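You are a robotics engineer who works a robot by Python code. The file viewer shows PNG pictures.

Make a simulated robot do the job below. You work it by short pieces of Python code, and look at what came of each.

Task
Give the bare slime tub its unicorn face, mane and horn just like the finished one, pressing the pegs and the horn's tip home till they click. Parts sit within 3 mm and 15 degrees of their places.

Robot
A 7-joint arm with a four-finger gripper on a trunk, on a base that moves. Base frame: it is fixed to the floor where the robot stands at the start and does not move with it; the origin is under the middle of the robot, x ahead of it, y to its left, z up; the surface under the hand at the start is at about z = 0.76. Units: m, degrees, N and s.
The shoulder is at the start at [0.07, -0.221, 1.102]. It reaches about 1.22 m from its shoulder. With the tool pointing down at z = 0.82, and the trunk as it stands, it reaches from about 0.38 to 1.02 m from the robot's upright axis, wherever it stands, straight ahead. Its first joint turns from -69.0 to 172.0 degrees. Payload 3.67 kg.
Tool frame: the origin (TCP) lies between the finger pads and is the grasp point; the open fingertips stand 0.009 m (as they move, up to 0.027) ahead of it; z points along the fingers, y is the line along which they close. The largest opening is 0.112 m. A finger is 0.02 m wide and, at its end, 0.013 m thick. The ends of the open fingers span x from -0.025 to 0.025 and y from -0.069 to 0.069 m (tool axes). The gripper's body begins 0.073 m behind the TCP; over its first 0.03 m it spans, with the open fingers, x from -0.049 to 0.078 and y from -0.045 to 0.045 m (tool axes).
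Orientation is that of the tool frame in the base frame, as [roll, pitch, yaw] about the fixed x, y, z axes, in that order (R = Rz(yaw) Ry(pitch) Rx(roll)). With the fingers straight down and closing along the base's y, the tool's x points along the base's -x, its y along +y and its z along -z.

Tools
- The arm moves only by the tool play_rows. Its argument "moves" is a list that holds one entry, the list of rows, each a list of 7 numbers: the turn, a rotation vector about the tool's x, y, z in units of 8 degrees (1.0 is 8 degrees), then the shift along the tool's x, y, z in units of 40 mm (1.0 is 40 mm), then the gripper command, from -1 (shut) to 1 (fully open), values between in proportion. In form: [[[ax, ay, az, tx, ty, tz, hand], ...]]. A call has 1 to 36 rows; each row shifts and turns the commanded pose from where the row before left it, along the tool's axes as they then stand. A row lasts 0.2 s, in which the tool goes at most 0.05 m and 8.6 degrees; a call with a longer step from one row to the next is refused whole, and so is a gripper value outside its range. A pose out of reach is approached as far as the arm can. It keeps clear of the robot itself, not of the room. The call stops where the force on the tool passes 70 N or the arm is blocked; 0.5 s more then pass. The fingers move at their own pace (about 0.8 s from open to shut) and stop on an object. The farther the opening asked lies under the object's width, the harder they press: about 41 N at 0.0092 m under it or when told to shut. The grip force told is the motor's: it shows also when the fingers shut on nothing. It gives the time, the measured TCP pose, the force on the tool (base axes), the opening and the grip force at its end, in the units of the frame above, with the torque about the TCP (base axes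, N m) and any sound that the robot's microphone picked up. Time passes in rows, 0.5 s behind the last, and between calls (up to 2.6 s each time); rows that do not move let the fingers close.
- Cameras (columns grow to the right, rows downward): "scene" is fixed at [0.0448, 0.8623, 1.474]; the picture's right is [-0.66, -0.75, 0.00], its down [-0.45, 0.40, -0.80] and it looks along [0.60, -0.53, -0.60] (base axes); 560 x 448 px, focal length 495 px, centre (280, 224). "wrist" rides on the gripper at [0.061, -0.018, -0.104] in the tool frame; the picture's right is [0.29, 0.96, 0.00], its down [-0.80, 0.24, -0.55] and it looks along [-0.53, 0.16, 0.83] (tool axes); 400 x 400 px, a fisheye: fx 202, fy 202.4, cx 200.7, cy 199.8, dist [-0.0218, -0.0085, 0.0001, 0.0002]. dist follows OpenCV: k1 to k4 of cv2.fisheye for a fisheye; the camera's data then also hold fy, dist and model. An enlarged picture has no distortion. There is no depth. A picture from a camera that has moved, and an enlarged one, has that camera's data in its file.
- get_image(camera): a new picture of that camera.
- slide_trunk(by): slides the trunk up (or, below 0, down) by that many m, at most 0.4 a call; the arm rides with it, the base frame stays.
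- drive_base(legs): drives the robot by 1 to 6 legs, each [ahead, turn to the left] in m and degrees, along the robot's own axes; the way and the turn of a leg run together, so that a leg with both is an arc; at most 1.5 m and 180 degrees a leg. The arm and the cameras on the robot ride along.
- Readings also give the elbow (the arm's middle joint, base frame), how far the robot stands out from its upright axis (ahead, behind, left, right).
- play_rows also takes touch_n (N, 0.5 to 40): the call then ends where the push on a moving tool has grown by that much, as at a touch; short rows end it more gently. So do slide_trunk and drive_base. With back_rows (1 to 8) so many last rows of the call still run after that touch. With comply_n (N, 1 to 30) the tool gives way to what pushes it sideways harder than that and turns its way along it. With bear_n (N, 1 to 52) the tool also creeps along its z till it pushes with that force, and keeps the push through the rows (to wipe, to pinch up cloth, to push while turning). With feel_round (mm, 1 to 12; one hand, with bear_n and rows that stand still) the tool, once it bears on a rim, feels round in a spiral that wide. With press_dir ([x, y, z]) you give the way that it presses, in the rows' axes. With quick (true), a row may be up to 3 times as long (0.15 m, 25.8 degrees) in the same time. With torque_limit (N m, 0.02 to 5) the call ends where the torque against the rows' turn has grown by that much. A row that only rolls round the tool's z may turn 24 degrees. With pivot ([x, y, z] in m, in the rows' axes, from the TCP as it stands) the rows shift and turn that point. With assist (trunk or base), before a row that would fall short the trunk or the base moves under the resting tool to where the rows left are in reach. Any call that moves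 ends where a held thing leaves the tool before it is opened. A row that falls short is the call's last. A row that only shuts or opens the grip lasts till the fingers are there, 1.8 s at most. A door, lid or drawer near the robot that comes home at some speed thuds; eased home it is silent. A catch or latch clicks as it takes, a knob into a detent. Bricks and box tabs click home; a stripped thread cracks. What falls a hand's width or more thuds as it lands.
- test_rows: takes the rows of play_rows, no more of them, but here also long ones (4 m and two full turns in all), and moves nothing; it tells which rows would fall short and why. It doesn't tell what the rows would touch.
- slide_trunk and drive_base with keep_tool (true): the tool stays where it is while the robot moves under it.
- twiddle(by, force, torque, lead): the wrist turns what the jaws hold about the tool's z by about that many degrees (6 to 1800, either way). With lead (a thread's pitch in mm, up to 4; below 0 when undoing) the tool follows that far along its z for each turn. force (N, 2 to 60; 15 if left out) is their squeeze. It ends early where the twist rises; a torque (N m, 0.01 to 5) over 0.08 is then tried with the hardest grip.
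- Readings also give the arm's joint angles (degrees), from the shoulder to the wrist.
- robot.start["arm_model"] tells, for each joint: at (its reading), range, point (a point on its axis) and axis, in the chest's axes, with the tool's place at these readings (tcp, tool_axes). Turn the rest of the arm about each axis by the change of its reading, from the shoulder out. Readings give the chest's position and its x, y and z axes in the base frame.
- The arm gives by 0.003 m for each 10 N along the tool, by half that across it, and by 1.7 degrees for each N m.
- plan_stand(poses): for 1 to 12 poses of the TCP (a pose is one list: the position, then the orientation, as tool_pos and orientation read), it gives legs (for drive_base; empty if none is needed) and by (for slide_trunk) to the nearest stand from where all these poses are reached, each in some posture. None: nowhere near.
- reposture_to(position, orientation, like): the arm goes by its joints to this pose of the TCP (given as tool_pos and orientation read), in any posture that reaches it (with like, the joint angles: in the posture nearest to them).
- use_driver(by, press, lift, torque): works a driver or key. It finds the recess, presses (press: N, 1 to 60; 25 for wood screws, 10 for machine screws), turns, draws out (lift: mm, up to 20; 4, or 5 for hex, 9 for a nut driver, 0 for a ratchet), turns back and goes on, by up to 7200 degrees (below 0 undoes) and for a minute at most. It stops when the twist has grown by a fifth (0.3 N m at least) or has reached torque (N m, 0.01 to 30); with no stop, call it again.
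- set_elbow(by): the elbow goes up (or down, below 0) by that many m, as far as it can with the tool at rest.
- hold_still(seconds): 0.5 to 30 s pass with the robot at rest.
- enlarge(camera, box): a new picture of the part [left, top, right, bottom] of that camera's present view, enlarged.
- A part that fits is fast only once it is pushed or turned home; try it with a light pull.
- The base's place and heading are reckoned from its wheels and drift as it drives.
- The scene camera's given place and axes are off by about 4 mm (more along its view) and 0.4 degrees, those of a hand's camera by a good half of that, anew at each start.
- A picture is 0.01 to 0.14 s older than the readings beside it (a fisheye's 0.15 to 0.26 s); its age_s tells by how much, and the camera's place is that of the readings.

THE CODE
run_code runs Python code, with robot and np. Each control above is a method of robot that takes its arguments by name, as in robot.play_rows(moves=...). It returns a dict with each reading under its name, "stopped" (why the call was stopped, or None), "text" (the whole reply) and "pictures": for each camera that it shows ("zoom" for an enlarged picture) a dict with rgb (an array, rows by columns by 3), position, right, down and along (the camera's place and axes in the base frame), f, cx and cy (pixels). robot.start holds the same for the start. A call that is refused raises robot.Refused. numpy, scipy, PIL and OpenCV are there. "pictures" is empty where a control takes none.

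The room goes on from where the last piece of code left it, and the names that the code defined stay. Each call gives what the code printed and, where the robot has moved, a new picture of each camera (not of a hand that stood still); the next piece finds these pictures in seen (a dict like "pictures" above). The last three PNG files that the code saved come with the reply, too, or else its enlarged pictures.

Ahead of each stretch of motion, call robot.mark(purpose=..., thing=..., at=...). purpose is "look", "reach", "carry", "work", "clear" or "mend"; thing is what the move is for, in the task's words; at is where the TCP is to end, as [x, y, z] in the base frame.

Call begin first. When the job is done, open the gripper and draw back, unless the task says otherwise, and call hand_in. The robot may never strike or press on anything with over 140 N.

Request:
begin()

```text
The code runs in /workdir/runs/start0.
time: 0.0
tool_pos: [0.5831, -0.2439, 1.018]
orientation: [-180.0, 0.0, -180.0]
ft_force: [0.1, -0.4, -0.3]
torque: [0.05, 0.02, -0.03]
opening: 0.1119
grip_force: 0.0
joint angles: [163.1, -5.6, -6.4, 124.5, 11.3, -39.7, -13.2]
elbow: [0.2555, -0.1732, 1.5833]
trunk travel left (down, up): [-0.55, 0.29]
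robot x, y, heading: [-0.0007, -0.0026, -0.0]
stands out: [0.647, 0.28, 0.3, 0.323]
chest position: [0.0002, -0.0004, 1.1011]
chest axes: [[1.0, 0.0, -0.0001], [0.0, 1.0, 0.0003], [0.0001, -0.0003, 1.0]]
at 0 s; pictures: scene, wrist
```

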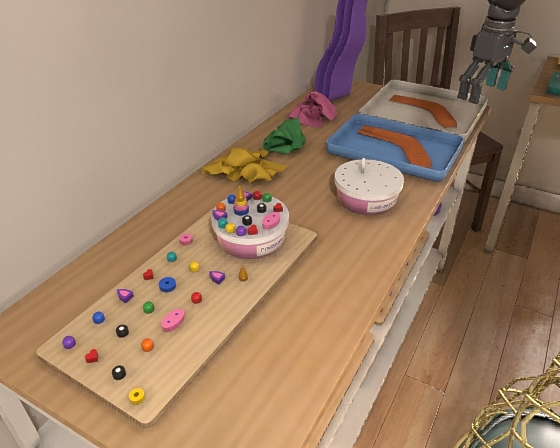

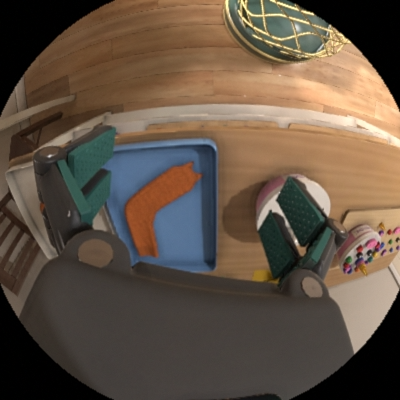

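```python
from PIL import Image
print(robot.start.keys())
print(robot.start['arm_model'])
def save(p,name): Image.fromarray(p['rgb']).save(name)
a=robot.enlarge(camera='scene',box=[200,175,300,265]);save(a['pictures']['zoom'],'a.png')
print({k:v for k,v in a['pictures']['zoom'].items() if k!='rgb'}, a['pictures']['zoom']['rgb'].shape)
b=robot.enlarge(camera='scene',box=[320,140,420,230]);save(b['pictures']['zoom'],'b.png')
c=robot.enlarge(camera='scene',box=[40,220,290,420]);save(c['pictures']['zoom'],'c.png')
```

```text
dict_keys(['stopped', 'text', 'time', 'tool_pos', 'orientation', 'ft_force', 'torque', 'opening', 'grip_force', 'joint angles', 'elbow', 'trunk travel left (down, up)', 'robot x, y, heading', 'stands out', 'chest position', 'chest axes', 'pictures', 'arm_model'])
{'at': [163.05, -5.61, -6.38, 124.49, 11.32, -39.7, -13.23], 'range': [[-66.0, 170.0], [-23.0, 147.0], [-147.0, 147.0], [2.0, 144.0], [-164.0, 164.0], [-115.0, 115.0], [-172.0, 172.0]], 'point': [[0.0699, -0.1359, 0.0001], [0.0699, -0.2212, 0.0002], [0.1151, -0.2059, 0.1487], [0.2555, -0.1743, 0.485], [0.3795, -0.1962, 0.3897], [0.5825, -0.244, 0.1387], [0.5825, -0.244, 0.0837]], 'axis': [[0.0, -1.0, 0.0003], [0.9566, -0.0001, -0.2914], [0.29, 0.098, 0.952], [0.0779, 0.989, -0.1255], [0.6219, -0.1466, -0.7692], [-0.2294, -0.9733, 0.0001], [0.0003, -0.0002, -1.0]], 'slides': [False, False, False, False, False, False, False], 'tcp': [0.5826, -0.2441, -0.0828], 'tool_axes': [[-1.0, 0.0005, -0.0003], [0.0005, 1.0, -0.0002], [0.0003, -0.0002, -1.0]]}
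{'position': array([0.0448, 0.8623, 1.474 ]), 'right': array([-0.661 , -0.7504,  0.    ]), 'down': array([-0.4527,  0.3987, -0.7976]), 'along': array([ 0.5985, -0.5272, -0.6032]), 'f': 2464.5, 'cx': 429.3, 'cy': 243.9, 'age_s': 0.082} (448, 560, 3)
at 0 s; pictures: a.png, b.png, c.png
```

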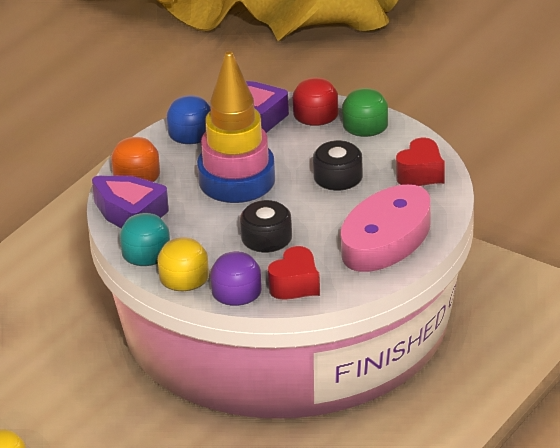

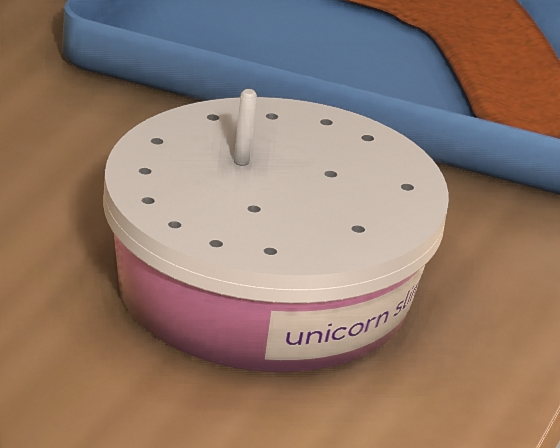

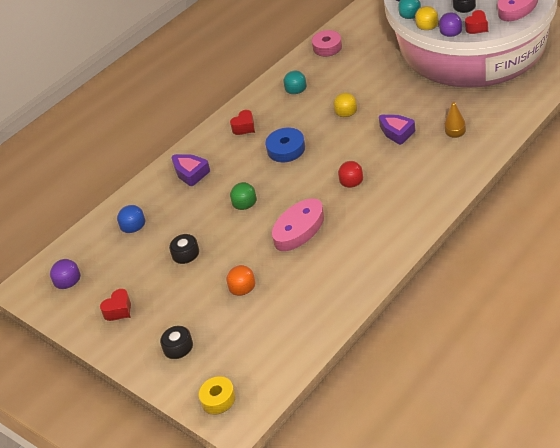

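```python
Z={}
def zoom(cam,box,name=None):
    r=robot.enlarge(camera=cam,box=box)['pictures']['zoom']
    if name: 
        Z[name]=r; save(r,name+'.png')
    return r
Z['a']=a['pictures']['zoom'];Z['b']=b['pictures']['zoom'];Z['c']=c['pictures']['zoom']
zoom('scene',[160,225,260,305],'d')
zoom('scene',[110,265,210,345],'e')
zoom('scene',[55,325,160,409],'f')
print(robot.start['pictures']['wrist'].keys())
print({k:v for k,v in robot.start['pictures']['wrist'].items() if k!='rgb'})
print({k:v for k,v in robot.start['pictures']['scene'].items() if k!='rgb'})
```

```text
dict_keys(['position', 'right', 'down', 'along', 'f', 'cx', 'cy', 'fy', 'dist', 'model', 'age_s', 'rgb'])
{'position': array([ 0.521 , -0.2636,  1.1218]), 'right': array([-2.867e-01,  9.581e-01,  5.000e-04]), 'down': array([0.7974, 0.2383, 0.5544]), 'along': array([ 0.5311,  0.1593, -0.8322]), 'f': 202.0, 'cx': 200.7, 'cy': 199.8, 'fy': 202.4, 'dist': array([-0.0218, -0.0085,  0.0001,  0.0002]), 'model': 'fisheye', 'age_s': 0.24}
{'position': array([0.0448, 0.8623, 1.474 ]), 'right': array([-0.661 , -0.7504,  0.    ]), 'down': array([-0.4527,  0.3987, -0.7976]), 'along': array([ 0.5985, -0.5272, -0.6032]), 'f': 495.1, 'cx': 280.0, 'cy': 224.0, 'age_s': 0.082}
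at 0 s; pictures: d.png, e.png, f.png
```

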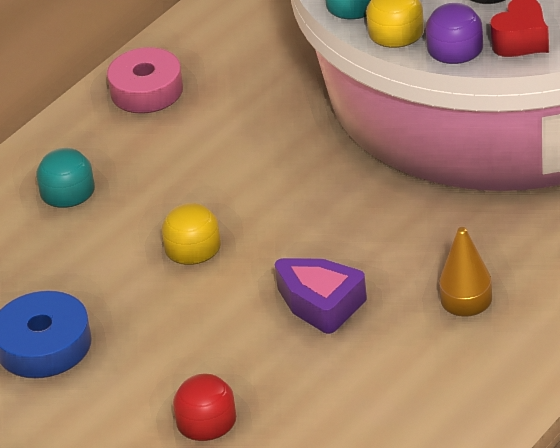

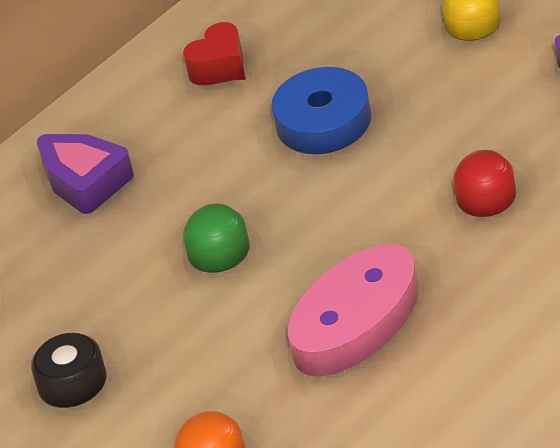

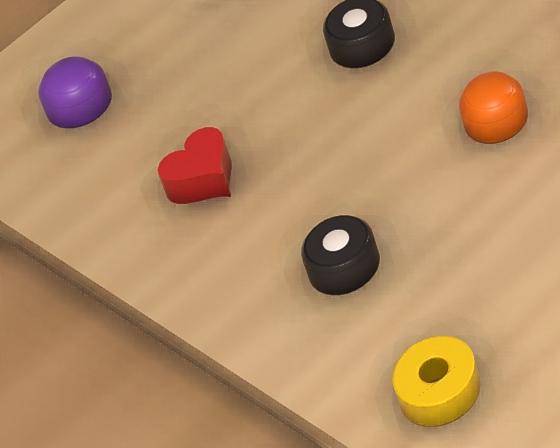

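```python
def ray(p,u,v):
    if p.get('model')=='fisheye':
        import cv2
        K=np.array([[p['f'],0,p['cx']],[0,p['fy'],p['cy']],[0,0,1]])
        xy=cv2.fisheye.undistortPoints(np.array([[[u,v]]],float),K,np.array(p['dist'],float))[0,0]
    else: xy=((u-p['cx'])/p['f'],(v-p['cy'])/p['f'])
    d=np.array(p['right'])*xy[0]+np.array(p['down'])*xy[1]+np.array(p['along'])
    return np.array(p['position']),d/np.linalg.norm(d)
def onz(p,u,v,z):
    o,d=ray(p,u,v); return o+d*(z-o[2])/d[2]
np.set_printoptions(precision=4,suppress=True,linewidth=160)
S=robot.start['pictures']['scene']
for n,(u,v) in dict(yring=(137,397),purple=(69,343),pinkring=(186,240),tip=(243,277),c1=(38,352),c2=(148,424),c3=(318,235)).items(): print(n,onz(S,u,v,0.775))
print('bare lid',onz(Z['b'],277,185,0.815), onz(Z['b'],105,180,0.815),onz(Z['b'],449,200,0.815))
print('fin lid',onz(Z['a'],280,205,0.83), onz(Z['a'],88,205,0.83),onz(Z['a'],474,205,0.83))
zoom('wrist',[240,160,400,300],'w0')
zoom('wrist',[325,205,400,285],'w1')
```

```text
yring [0.5451 0.7266 0.775 ]
purple [0.7231 0.7642 0.775 ]
pinkring [0.8331 0.4491 0.775 ]
tip [0.6533 0.4274 0.775 ]
c1 [0.7396 0.8128 0.775 ]
c2 [0.4919 0.7369 0.775 ]
c3 [0.6501 0.2139 0.775 ]
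bare lid [ 0.6966 -0.0123  0.815 ] [0.7575 0.0496 0.815 ] [ 0.6301 -0.0661  0.815 ]
fin lid [0.7489 0.3301 0.83  ] [0.805  0.3939 0.83  ] [0.6921 0.2657 0.83  ]
at 0 s; pictures: w0.png, w1.png
```

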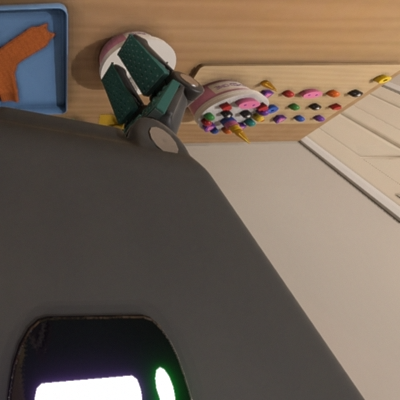

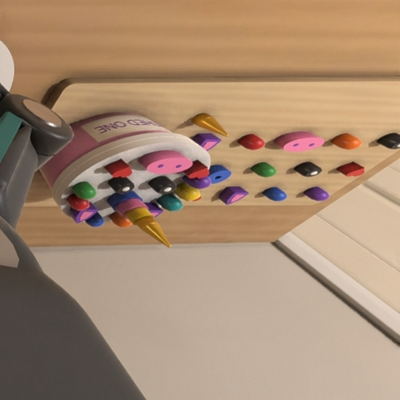

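```python
zoom('scene',[435,20,545,108],'g')
zoom('wrist',[20,110,140,250],'w2')
zoom('wrist',[240,165,350,295],'w3')
poses=[[0.545,0.727,0.79,180,0,180],[0.723,0.764,0.79,180,0,180],[0.833,0.449,0.79,180,0,180],[0.70,-0.08,0.83,180,0,180],[0.77,0,0.83,180,0,180],[0.63,0,0.83,180,0,180],[0.65,0.43,0.95,180,0,180]]
r=robot.plan_stand(poses=poses);print(r['text'])
```

```text
legs: [[0.0, 80.5], [0.4562, 0.0], [0.0, -80.5]]
by: 0.0
at 0 s; pictures: scene, wrist, g.png, w2.png, w3.png
```

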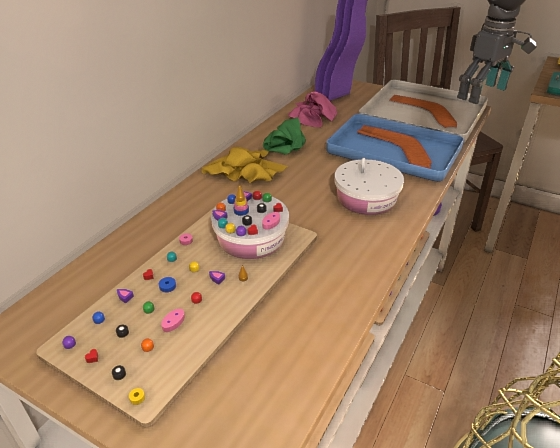

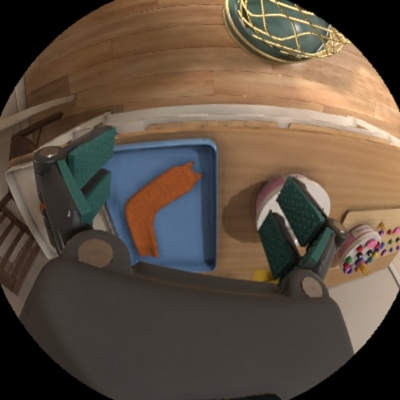

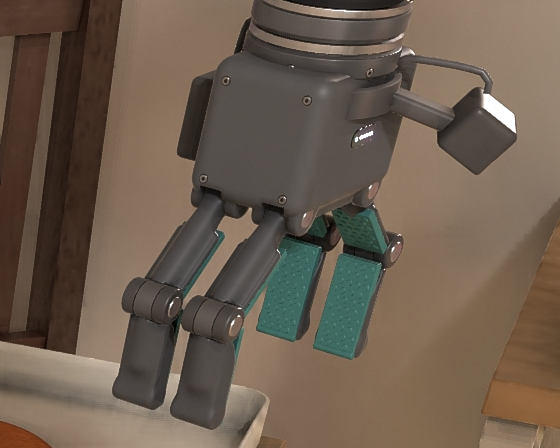

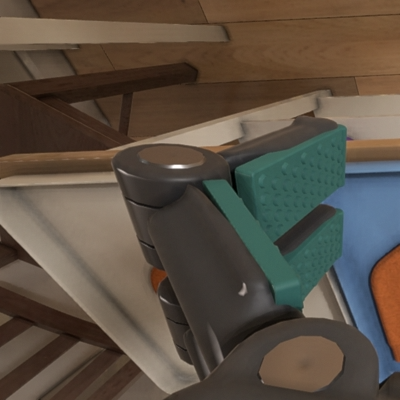

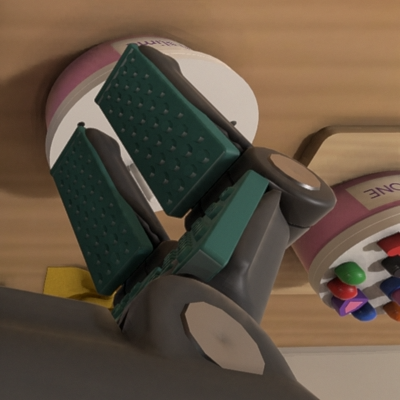

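```python
zoom('scene',[440,352,560,448],'h')
zoom('wrist',[200,0,360,90],'w4')
W0=robot.start['pictures']['wrist']
for z in (0,0.2,0.3,0.5): print(z,onz(S,520,440,z),onz(W0,275,30,z),onz(W0,225,15,z),onz(W0,290,62,z))
print('table edge',onz(W0,220,130,0.76),onz(W0,330,135,0.76), onz(S,400,262,0.76),onz(S,290,440,0.76))
```

```text
0 [ 0.1697 -0.2488  0.    ] [0.0605 0.0209 0.    ] [ 0.0873 -0.2598  0.    ] [0.214  0.1636 0.    ]
0.2 [ 0.1527 -0.0981  0.2   ] [ 0.1426 -0.0298  0.2   ] [ 0.1646 -0.2605  0.2   ] [0.2687 0.0875 0.2   ]
0.3 [ 0.1443 -0.0227  0.3   ] [ 0.1837 -0.0552  0.3   ] [ 0.2033 -0.2608  0.3   ] [0.2961 0.0494 0.3   ]
0.5 [0.1273 0.1281 0.5   ] [ 0.2658 -0.1059  0.5   ] [ 0.2806 -0.2615  0.5   ] [ 0.3508 -0.0268  0.5   ]
table edge [ 0.596  -0.2043  0.76  ] [0.5166 0.0202 0.76  ] [0.4785 0.1332 0.76  ] [0.3358 0.5857 0.76  ]
at 0 s; pictures: h.png, w4.png
```

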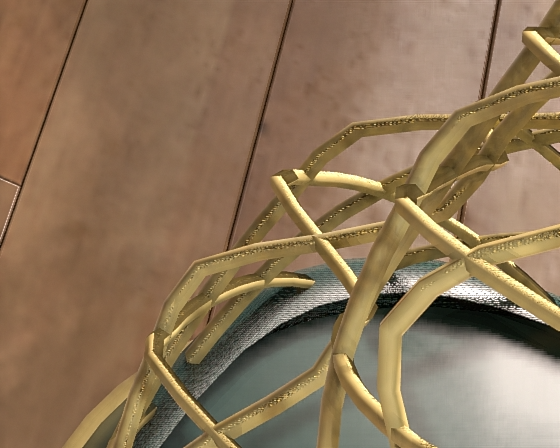

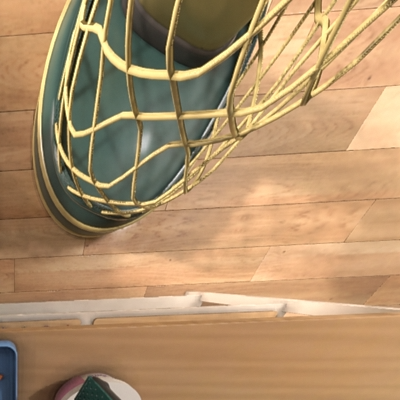

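```python
import cv2
from scipy import ndimage as ndi
zb=zoom('scene',[323,148,416,222],'b2')
za=zoom('scene',[204,178,297,252],'a2')
g=zb['rgb'].astype(float).mean(2)
def blobs(mask,lo=15,hi=1e9):
    l,n=ndi.label(mask);out=[]
    for i in range(1,n+1):
        ys,xs=np.nonzero(l==i)
        if lo<=len(ys)<=hi: out.append((xs.mean(),ys.mean(),len(ys),np.ptp(xs)+1,np.ptp(ys)+1))
    return out
bg=ndi.median_filter(g,25)
B=[b for b in blobs((g<bg*0.72)&(bg>150),25,200)]
for b in B: print(np.round(b,1),onz(zb,b[0]+.0,b[1]+.0,0.82))
print({k:v for k,v in zb.items() if k!='rgb'})
Image.fromarray(za['rgb']).resize((1120,896),Image.LANCZOS).save('a2x.png')
```

```text
[273.   93.6  88.   15.    8. ] [ 0.7383 -0.0561  0.82  ]
[201.8  94.9  84.   15.    7. ] [ 0.758  -0.0322  0.82  ]
[338.7 100.8  84.   15.    7. ] [ 0.7155 -0.0728  0.82  ]
[388.8 119.9  86.   15.    7. ] [ 0.6909 -0.0763  0.82  ]
[134.  123.5  93.   15.    8. ] [0.7609 0.0078 0.82  ]
[226.6 138.  110.   14.   28. ] [ 0.7269 -0.0128  0.82  ]
[119.4 159.9  93.   16.    8. ] [0.7448 0.0343 0.82  ]
[344.  163.3  95.   15.    8. ] [ 0.6808 -0.0342  0.82  ]
[436.6 179.2  96.   16.    8. ] [ 0.6473 -0.0532  0.82  ]
[123.1 195.5  99.   15.    8. ] [0.7246 0.0539 0.82  ]
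[251.3 205.5 103.   16.    8. ] [0.6846 0.0201 0.82  ]
[155.3 224.6 104.   16.    8. ] [0.7008 0.0604 0.82  ]
[377.4 229.7 106.   16.    9. ] [ 0.6388 -0.0042  0.82  ]
[205.3 247.5 107.   16.    8. ] [0.676 0.058 0.82 ]
[271.  256.7 112.   17.    9. ] [0.6542 0.0434 0.82  ]
[314.2 319.5 174.   87.    6. ] [0.614  0.0648 0.82  ]
[406.3 337.4  78.   15.   19. ] [0.5827 0.0477 0.82  ]
[390.1 344.5  55.   14.   18. ] [0.5838 0.0561 0.82  ]
[374.5 351.4 113.   18.   17. ] [0.5849 0.0642 0.82  ]
[353.  356.6  99.   18.   16. ] [0.5881 0.0731 0.82  ]
[340. 359.  48.   7.  15.] [0.5903 0.078  0.82  ]
[323.5 360.  125.   20.   16. ] [0.594  0.0833 0.82  ]
[300.1 363.2 131.   21.   16. ] [0.5985 0.0916 0.82  ]
{'position': array([0.0448, 0.8623, 1.474 ]), 'right': array([-0.661 , -0.7504,  0.    ]), 'down': array([-0.4527,  0.3987, -0.7976]), 'along': array([ 0.5985, -0.5272, -0.6032]), 'f': 2981.2, 'cx': -258.9, 'cy': 458.8, 'age_s': 0.082}
at 0 s; pictures: b2.png, a2.png, a2x.png
```

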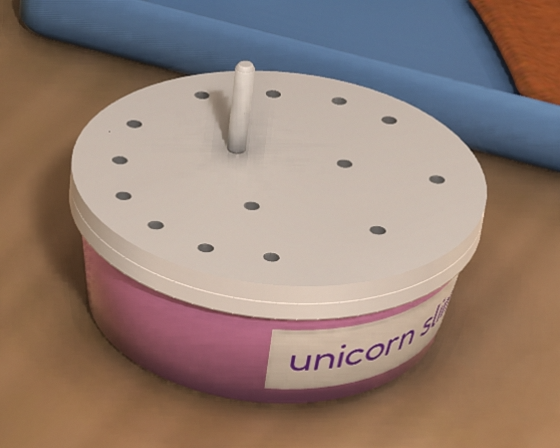

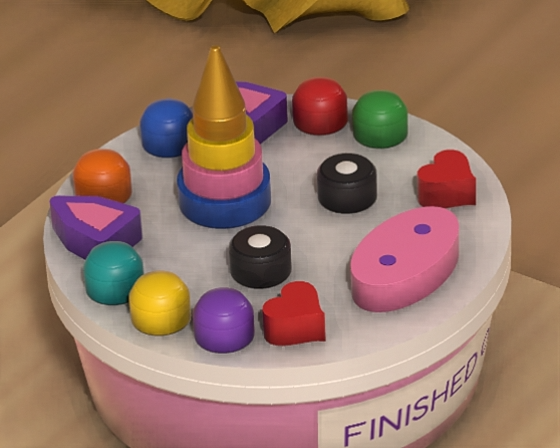

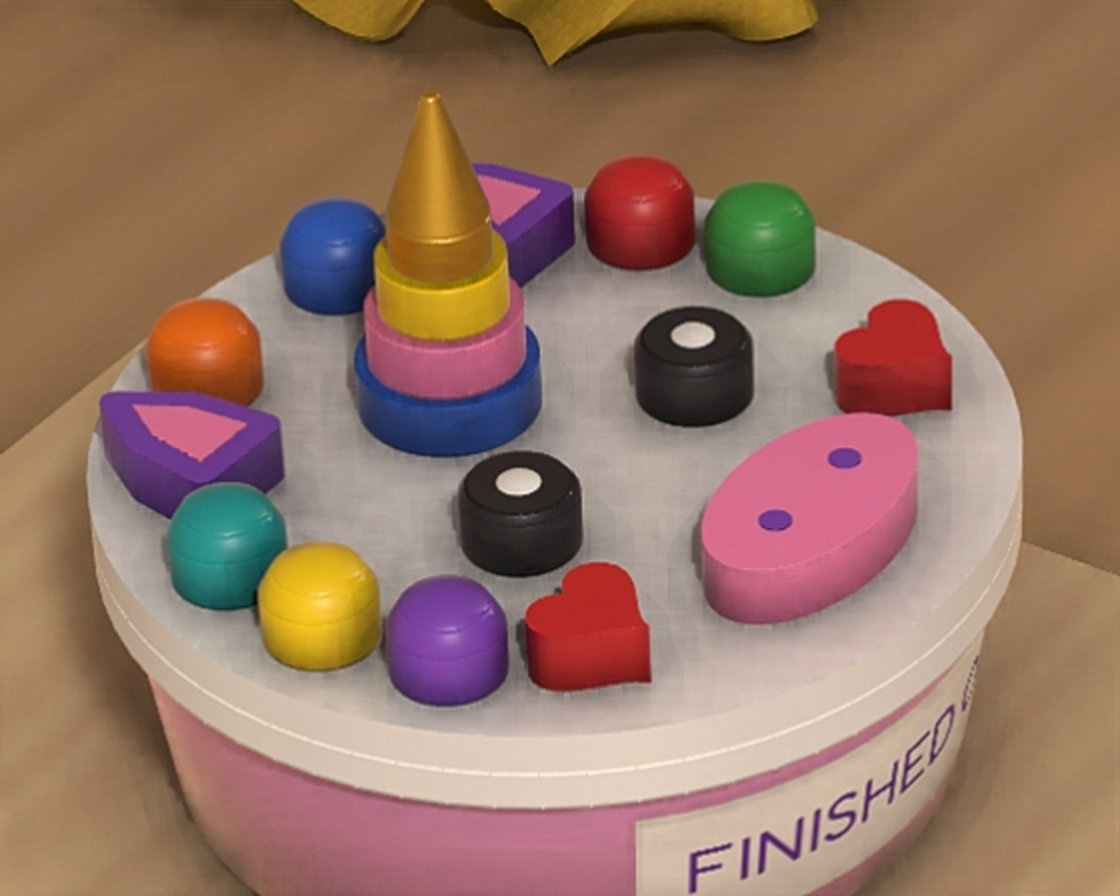

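```python
def tri(obs):
    A=np.zeros((3,3));b=np.zeros(3);R=[]
    for p,u,v in obs:
        o,d=ray(p,u,v);M=np.eye(3)-np.outer(d,d);A+=M;b+=M@o;R.append((o,M))
    x=np.linalg.solve(A,b)
    return x,[round(float(np.linalg.norm(M@(x-o))*1000),2) for o,M in R]
print('fin apex',tri([(Z['a2'],215,47),(Z['w1'],170,246)]))
print('board apex',tri([(Z['d'],462,229),(Z['w1'],227,135)]))
print('fin nostril',tri([(Z['a2'],422,229),(Z['w1'],158,162)]),tri([(Z['a2'],387,260),(Z['w1'],178,163)]))
print('board nostril',tri([(Z['e'],373,274),(Z['w1'],291,145)]),tri([(Z['e'],329,317),(Z['w1'],306,145)]))
def proj(p,X):
    X=np.asarray(X,float);D=X-np.array(p['position'])
    x=D@np.array(p['right']);y=D@np.array(p['down']);z=D@np.array(p['along'])
    if p.get('model')=='fisheye':
        r=np.hypot(x,y);th=np.arctan2(r,z);k=p['dist'];td=th*(1+k[0]*th**2+k[1]*th**4+k[2]*th**6+k[3]*th**8)
        return np.stack([p['cx']+p['f']*td*x/r,p['cy']+p['fy']*td*y/r],-1)
    return np.stack([p['cx']+p['f']*x/z,p['cy']+p['f']*y/z],-1)
def topview(p,c,z,half=0.1,res=0.00025,yaw=0):
    n=int(2*half/res);j,i=np.meshgrid(np.arange(n),np.arange(n))
    a=(n/2-i)*res;b=(n/2-j)*res  # up=+x, left=+y
    cs,sn=np.cos(np.radians(yaw)),np.sin(np.radians(yaw))
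    X=np.stack([c[0]+cs*a-sn*b,c[1]+sn*a+cs*b,np.full(a.shape,z)],-1)
    uv=proj(p,X).astype(np.float32)
    return cv2.remap(p['rgb'],uv[...,0],uv[...,1],cv2.INTER_CUBIC)
t1=topview(Z['a2'],(0.745,0.345),0.845);t2=topview(Z['b2'],(0.69,-0.008),0.82)
Image.fromarray(np.hstack([t1,t2])).save('t.png')
```

```text
fin apex (array([0.7757, 0.3354, 0.9027]), [3.4, 3.4])
board apex (array([0.66  , 0.4247, 0.8033]), [3.75, 3.75])
fin nostril (array([0.7014, 0.3023, 0.8455]), [1.93, 1.93]) (array([0.6948, 0.3245, 0.8466]), [2.22, 2.22])
board nostril (array([0.6585, 0.5849, 0.7793]), [4.66, 4.66]) (array([0.6522, 0.606 , 0.7791]), [4.84, 4.84])
at 0 s; pictures: t.png
```

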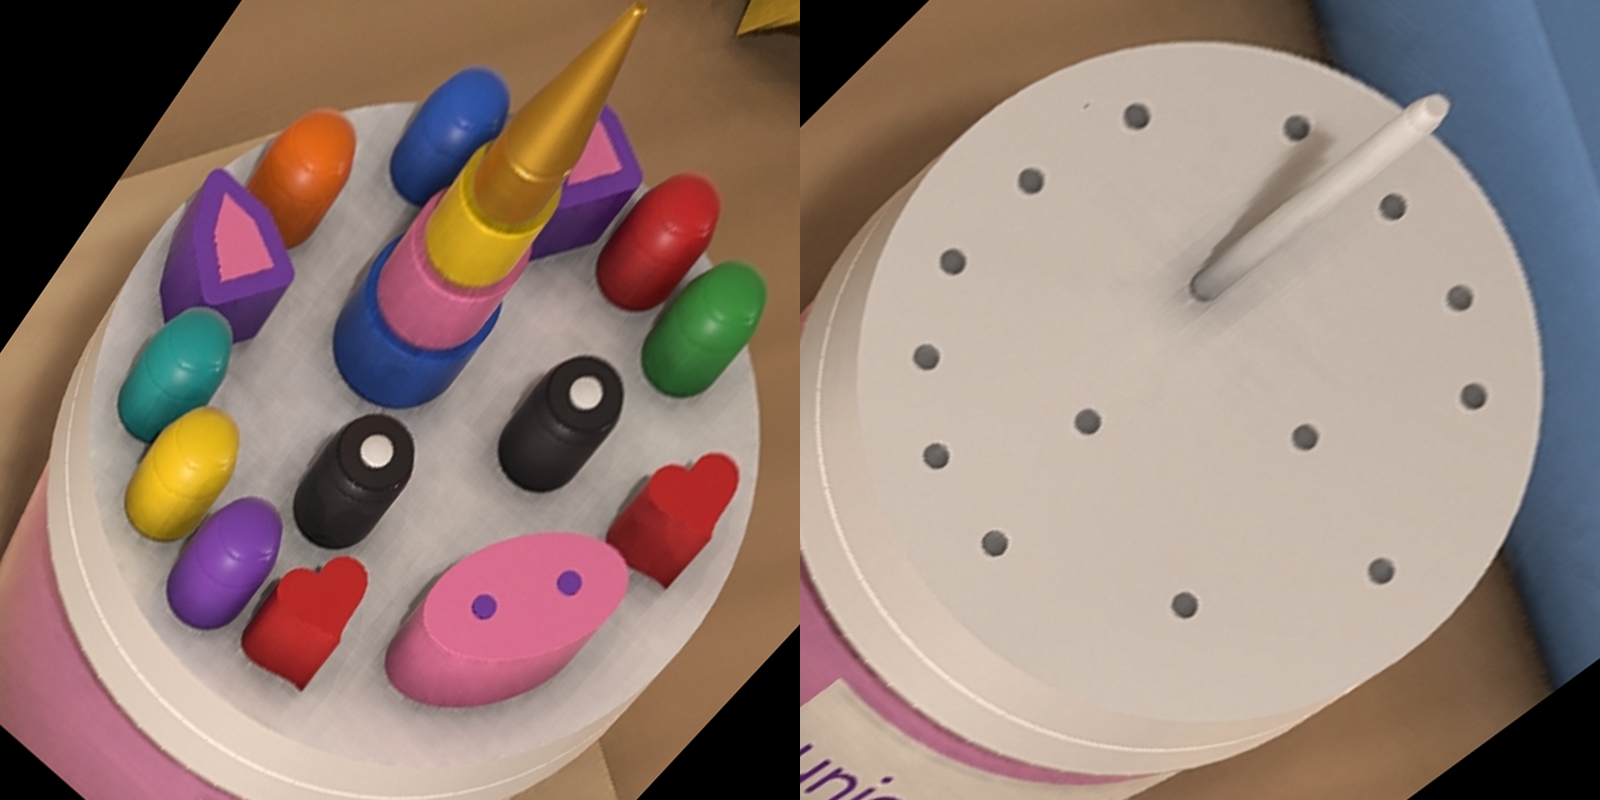

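```python
from scipy.spatial.transform import Rotation as Rot
from PIL import ImageDraw
def Rof(r): return Rot.from_euler('xyz',r['orientation'],degrees=True).as_matrix()
st=robot.start;R0=Rof(st);P0=np.array(st['tool_pos'])
print(st['tool_pos'],st['orientation'])
print('cam in tool',R0.T@(W0['position']-P0),R0.T@W0['right'],R0.T@W0['down'],R0.T@W0['along'])
p1=zoom('wrist',[60,115,130,215],'pl');p2=zoom('wrist',[248,170,338,280],'pr')
ims=[]
for p,s in((p1,-1),(p2,1)):
    im=Image.fromarray(p['rgb']).resize((800,800),Image.LANCZOS);d=ImageDraw.Draw(im)
    for xa,xb in((-.025,-.005),(.005,.025)):
        pts=np.array([[xa,s*.056,-.03],[xa,s*.056,.009],[xb,s*.056,.009],[xb,s*.056,-.03]])@R0.T+P0
        uv=proj(p,pts)*2
        d.line([tuple(q) for q in uv],fill=(255,255,0))
    ims.append(np.array(im));print({k:v for k,v in p.items() if k!='rgb'})
Image.fromarray(np.hstack(ims)).save('t.png')
```

```text
[0.5831, -0.2439, 1.018] [-180.0, 0.0, -180.0]
cam in tool [ 0.0621 -0.0197 -0.1038] [ 0.2867  0.9581 -0.0005] [-0.7974  0.2383 -0.5544] [-0.5311  0.1593  0.8322]
{'position': array([ 0.521 , -0.2636,  1.1218]), 'right': array([-0.2867,  0.9581,  0.0005]), 'down': array([0.7974, 0.2383, 0.5544]), 'along': array([ 0.5311,  0.1593, -0.8322]), 'f': 611.7, 'cx': 597.6, 'cy': 343.5, 'age_s': 0.24}
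{'position': array([ 0.521 , -0.2636,  1.1218]), 'right': array([-0.2867,  0.9581,  0.0005]), 'down': array([0.7974, 0.2383, 0.5544]), 'along': array([ 0.5311,  0.1593, -0.8322]), 'f': 571.7, 'cx': -123.6, 'cy': 102.8, 'age_s': 0.24}
at 0 s; pictures: pl.png, pr.png, t.png
```

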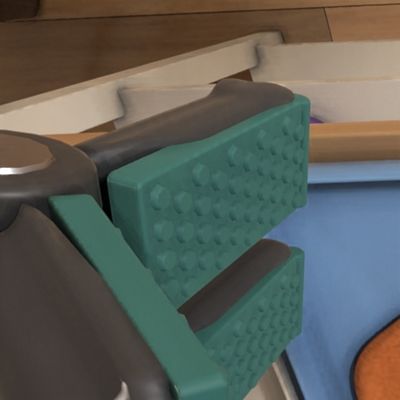

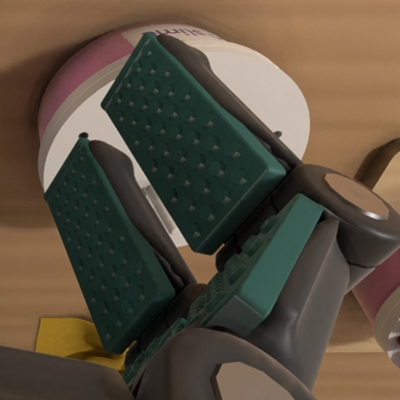

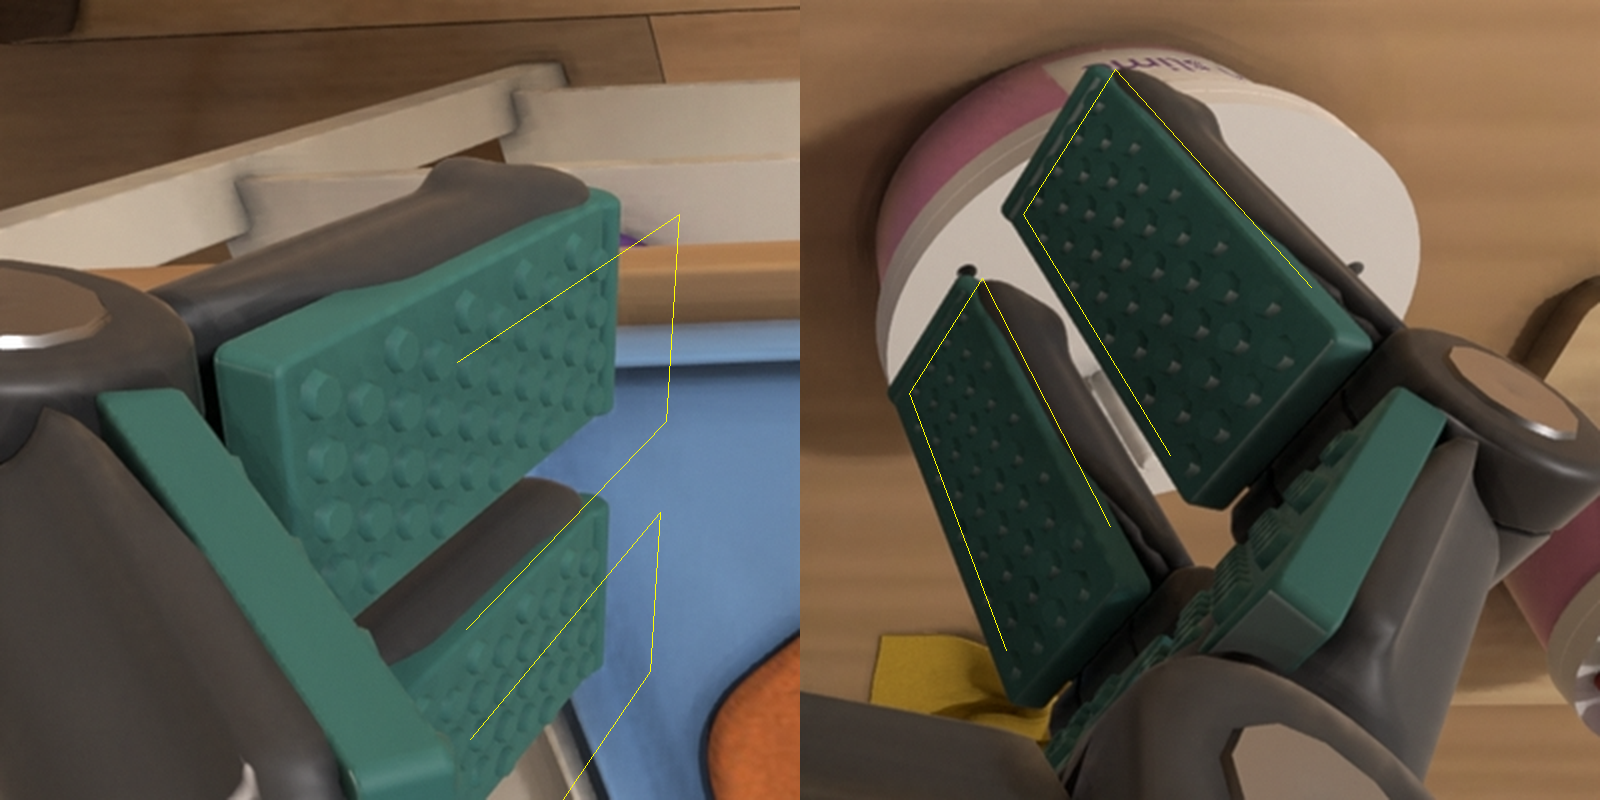

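```python
robot.mark(purpose='reach',thing='unicorn parts on the board',at=[0.566,0.485,1.018])
r=robot.drive_base(legs=[[0,98],[0.355,0],[0,-63]]);print(r['text'])
```

```text
time: 9.4
tool_pos: [0.5808, 0.4762, 1.0189]
orientation: [179.8, 0.0, -146.7]
ft_force: [-0.1, -0.3, -0.6]
torque: [0.03, 0.0, 0.02]
opening: 0.1119
grip_force: 0.0
joint angles: [163.1, -5.6, -6.4, 124.5, 11.3, -39.7, -13.2]
elbow: [0.2687, 0.3533, 1.5849]
trunk travel left (down, up): [-0.55, 0.29]
robot x, y, heading: [-0.0399, 0.3632, 33.3]
stands out: [0.647, 0.28, 0.3, 0.323]
chest position: [-0.0387, 0.3599, 1.1011]
chest axes: [[0.8344, 0.5511, 0.0], [-0.5511, 0.8344, 0.0004], [0.0003, -0.0003, 1.0]]
at 9 s; pictures: scene, wrist
```

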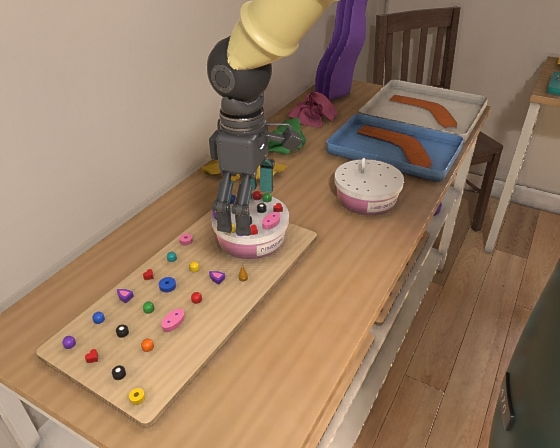

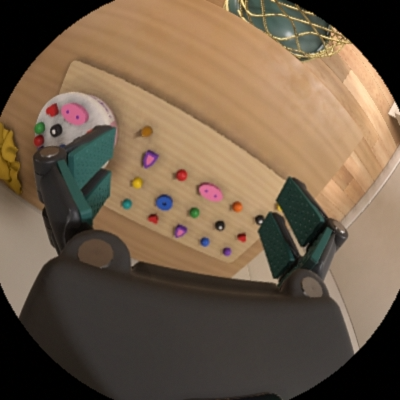

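```python
import pickle
V={}   # views: name -> dict(reading, pics)
def rd():
    return robot.get_image(camera='wrist')
r0=rd();print(r0.keys());print(r0['text'])
def mont(ps,name='t.png',cols=3,scale=1.0):
    ims=[p['rgb'] if isinstance(p,dict) else np.array(p) for p in ps]
    h=max(i.shape[0] for i in ims);w=max(i.shape[1] for i in ims)
    rows=(len(ims)+cols-1)//cols;M=np.zeros((rows*h,min(cols,len(ims))*w,3),np.uint8)
    for k,i in enumerate(ims): M[(k//cols)*h:(k//cols)*h+i.shape[0],(k%cols)*w:(k%cols)*w+i.shape[1]]=i
    im=Image.fromarray(M)
    if scale!=1: im=im.resize((int(im.width*scale),int(im.height*scale)),Image.LANCZOS)
    im.save(name)
v1=[zoom('wrist',b) for b in ([115,115,185,185],[115,170,185,240],[165,160,235,230],[170,195,240,265],[205,190,275,260],[30,85,110,165])]
V['v1']=dict(r=r,pics=v1)
mont(v1)
for p in v1: print(p['position'],p['f'],p['cx'],p['cy'])
```

```text
dict_keys(['stopped', 'text', 'taken', 'pictures'])
taken
[0.5401 0.4284 1.1227] 974.8 475.9 470.8
[0.5401 0.4284 1.1227] 1043.8 481.4 170.1
[0.5401 0.4284 1.1227] 1125.4 203.9 227.8
[0.5401 0.4284 1.1227] 1096.8 174.7 26.7
[0.5401 0.4284 1.1227] 1054.7 -22.5 56.0
[0.5401 0.4284 1.1227] 412.2 602.0 440.6
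at 9 s; pictures: t.png
```

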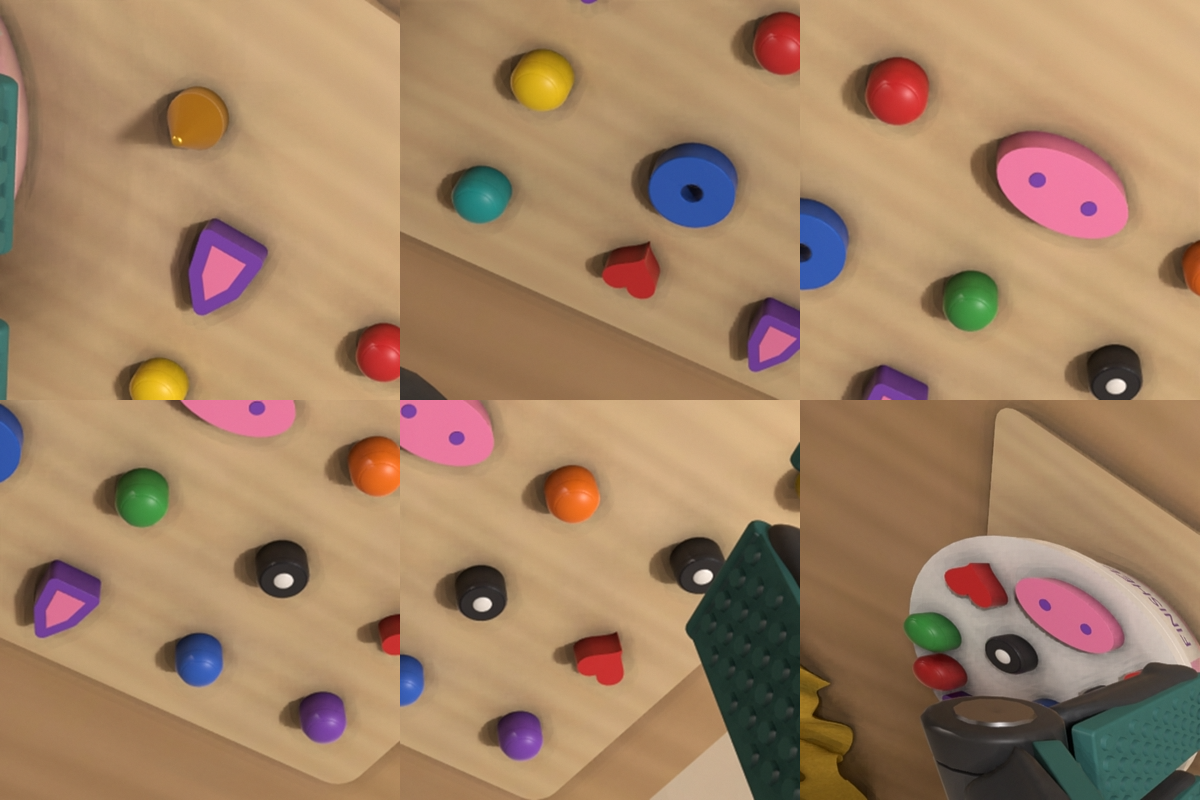

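```python
print('apex',tri([(Z['d'],462,229),(v1[0],177,140)]))
print('nostril',tri([(Z['e'],373,274),(v1[2],237,180)]),tri([(Z['e'],329,317),(v1[2],288,208.5)]))
print('eye',tri([(Z['e'],64,354),(v1[4],82,204)]),tri([(Z['f'],335,240),(v1[4],303,177)]))
zt=0.783
tiles=[]
for p,u,v in ((v1[0],222,272),(v1[3],62,206),(v1[1],230,276),(v1[4],198,263),(v1[2],262,192),(v1[1],292,192)):
    c=onz(p,u,v,zt);print(c);tiles.append(topview(p,c,zt,half=0.03,res=0.00015,yaw=17))
mont(tiles)
```

```text
apex (array([0.6621, 0.4285, 0.8036]), [6.99, 6.99])
nostril (array([0.6562, 0.5892, 0.7843]), [6.91, 6.91]) (array([0.6498, 0.61  , 0.7841]), [6.95, 6.95])
eye (array([0.6916, 0.6823, 0.7856]), [6.63, 6.63]) (array([0.6132, 0.7295, 0.7845]), [6.71, 6.71])
[0.7005 0.4749 0.783 ]
[0.7789 0.6415 0.783 ]
[0.8003 0.5759 0.783 ]
[0.6807 0.7506 0.783 ]
[0.6595 0.604  0.783 ]
[0.7495 0.5624 0.783 ]
at 9 s; pictures: t.png
```

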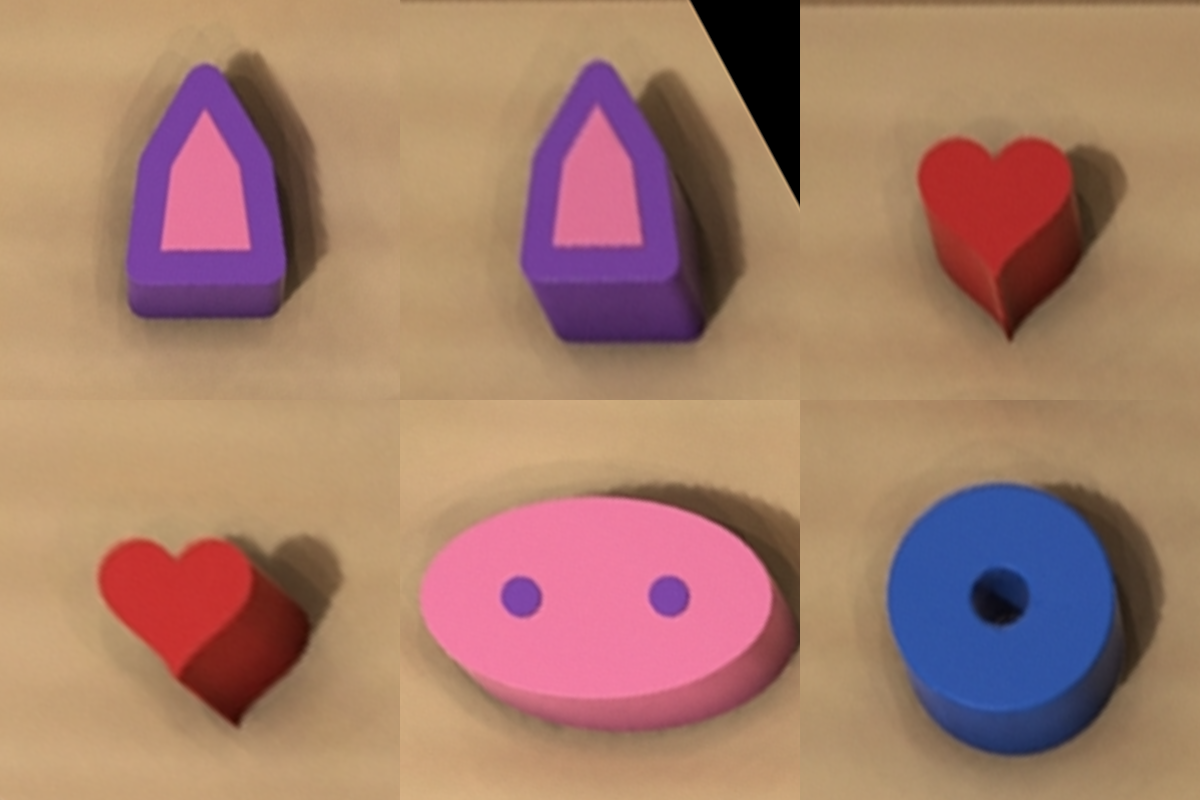

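```python
holes_px=dict(orange=(134,123.5),blue=(201.8,94.9),earL=(119.4,159.9),earR=(273,93.6),teal=(123.1,195.5),red=(338.7,100.8),yellow=(155.3,224.6),green=(388.8,119.9),purple=(205.3,247.5),heartL=(271,256.7),heartR=(436.6,179.2),muzzle=(377.4,229.7),eyeL=(251.3,205.5),eyeR=(344,163.3))
Hs={k:onz(Z['b2'],*v,0.82)[:2] for k,v in holes_px.items()}
prs=[('orange','blue'),('earL','earR'),('teal','red'),('yellow','green'),('heartL','heartR'),('eyeL','eyeR')]
dv=sum(Hs[a]-Hs[b] for a,b in prs);ang=np.arctan2(dv[1],dv[0])-np.pi/2;print(np.degrees(ang))
def R2(a): return np.array([[np.cos(a),-np.sin(a)],[np.sin(a),np.cos(a)]])
mid=(Hs['eyeL']+Hs['eyeR'])/2+R2(ang)@[0.012,0]
L={k:R2(-ang)@(v-mid)*1000 for k,v in Hs.items()}
for k,v in L.items(): print(k,v.round(1),np.hypot(*v).round(1))
L['post']=np.array([24.,0])
t=np.linspace(0,2*np.pi,120,endpoint=False)
circ=lambda r:np.c_[r*np.cos(t),r*np.sin(t)]
def dens(P,n=20): return np.vstack([np.linspace(P[i],P[(i+1)%len(P)],n,endpoint=False) for i in range(len(P))])
ear=dens(np.array([[-11,12],[7,10],[21,1.5],[21,-1.5],[7,-10],[-11,-12.]]))
heart=np.c_[(13*np.cos(t)-5*np.cos(2*t)-2*np.cos(3*t)-np.cos(4*t)),16*np.sin(t)**3]*0.72
def shape(k):
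    if k.startswith('ear'): return ear
    if k.startswith('heart'): return heart
    if k=='muzzle': return np.c_[15*np.cos(t),26.5*np.sin(t)]
    if k=='post': return circ(3.7)
    if k.startswith('eye'): return circ(10.7)
    return circ(10.1)
def clear(k,placed,th,xo,rel=1.5):
    # th: direction of tool x in tub frame; xo: pin's x in tool
    Rm=R2(np.radians(th));P=shape(k)@Rm+[xo,0]
    m=(abs(P[:,0])>=5)&(abs(P[:,0])<=25)
    if not m.any(): return -99,0
    y1,y0=P[m,1].max(),P[m,1].min();yc=(y1+y0)/2;w=y1-y0
    best=99
    for q in placed:
        Q=(shape(q)+L[q]-L[k])@Rm+[xo,-yc]
        ax=abs(Q[:,0]);ay=abs(Q[:,1])
        dx=np.maximum(5-ax,ax-25);dy=np.maximum(w/2-0.5-ay,ay-(w/2+rel+13))
        d=np.where((dx<0)&(dy<0),np.maximum(dx,dy),np.hypot(np.maximum(dx,0),np.maximum(dy,0)))
        best=min(best,d.min())
    return best,w
def report(order):
    placed=['post']
    for k in order:
        out=[]
        for xo in (0,15):
            ths=np.arange(0,360 if xo else 180,3)
            if k.startswith(('ear','heart')): ths=np.array([0,180])
            if k=='muzzle': ths=np.array([90,270])
            cs=[clear(k,placed,th,xo)[0] for th in ths];i=int(np.argmax(cs));out.append((xo,int(ths[i]),round(cs[i],1)))
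        print(k,out);placed.append(k)
report(['eyeL','eyeR','muzzle','heartR','heartL','earL','earR','orange','blue','red','green','teal','yellow','purple'])
print()
report(['earL','earR','orange','blue','red','green','teal','yellow','purple','heartL','heartR','eyeL','eyeR','muzzle'])
```

```text
-4.13207917379781
orange [65.  20.4] 68.1
blue [ 64.9 -19.6] 67.8
earL [46.9 45.8] 65.5
earR [ 47. -45.] 65.1
teal [25.4 63.8] 68.6
red [ 25.4 -63.2] 68.1
yellow [ 1.2 68.6] 68.6
green [  1.2 -68.5] 68.5
purple [-23.3  64.4] 68.5
heartL [-44.   48.2] 65.3
heartR [-44.  -48.6] 65.6
muzzle [-56.   -0.4] 56.0
eyeL [-12.   27.2] 29.8
eyeR [-12.  -27.2] 29.7
eyeL [(0, 54, np.float64(18.1)), (15, 324, np.float64(32.7))]
eyeR [(0, 24, np.float64(15.2)), (15, 63, np.float64(26.9))]
muzzle [(0, 270, np.float64(4.3)), (15, 90, np.float64(3.8))]
heartR [(0, 0, np.float64(-3.6)), (15, 0, np.float64(-2.7))]
heartL [(0, 180, np.float64(-3.7)), (15, 0, np.float64(-2.6))]
earL [(0, 0, np.float64(15.6)), (15, 180, np.float64(19.7))]
earR [(0, 0, np.float64(14.8)), (15, 180, np.float64(19.1))]
orange [(0, 24, np.float64(-3.2)), (15, 114, np.float64(9.9))]
blue [(0, 156, np.float64(-3.2)), (15, 270, np.float64(-0.5))]
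red [(0, 42, np.float64(-2.0)), (15, 36, np.float64(8.1))]
green [(0, 12, np.float64(-1.8)), (15, 33, np.float64(3.1))]
teal [(0, 138, np.float64(-2.1)), (15, 324, np.float64(8.1))]
yellow [(0, 168, np.float64(-1.9)), (15, 330, np.float64(3.4))]
purple [(0, 48, np.float64(-4.8)), (15, 42, np.float64(-0.6))]

earL [(0, 0, np.float64(15.6)), (15, 180, np.float64(19.7))]
earR [(0, 0, np.float64(14.8)), (15, 180, np.float64(19.1))]
orange [(0, 24, np.float64(-3.2)), (15, 114, np.float64(9.9))]
blue [(0, 156, np.float64(-3.2)), (15, 270, np.float64(-0.5))]
red [(0, 42, np.float64(-2.0)), (15, 36, np.float64(8.1))]
green [(0, 12, np.float64(-1.8)), (15, 12, np.float64(7.5))]
teal [(0, 138, np.float64(-2.1)), (15, 324, np.float64(8.1))]
yellow [(0, 168, np.float64(-1.9)), (15, 348, np.float64(7.3))]
purple [(0, 9, np.float64(-1.9)), (15, 9, np.float64(7.5))]
heartL [(0, 0, np.float64(-6.0)), (15, 0, np.float64(0.6))]
heartR [(0, 0, np.float64(10.1)), (15, 0, np.float64(25.1))]
eyeL [(0, 42, np.float64(1.3)), (15, 144, np.float64(6.3))]
eyeR [(0, 27, np.float64(5.7)), (15, 216, np.float64(6.2))]
muzzle [(0, 270, np.float64(4.3)), (15, 270, np.float64(-2.4))]
at 9 s; pictures: none, as the robot has not moved
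```

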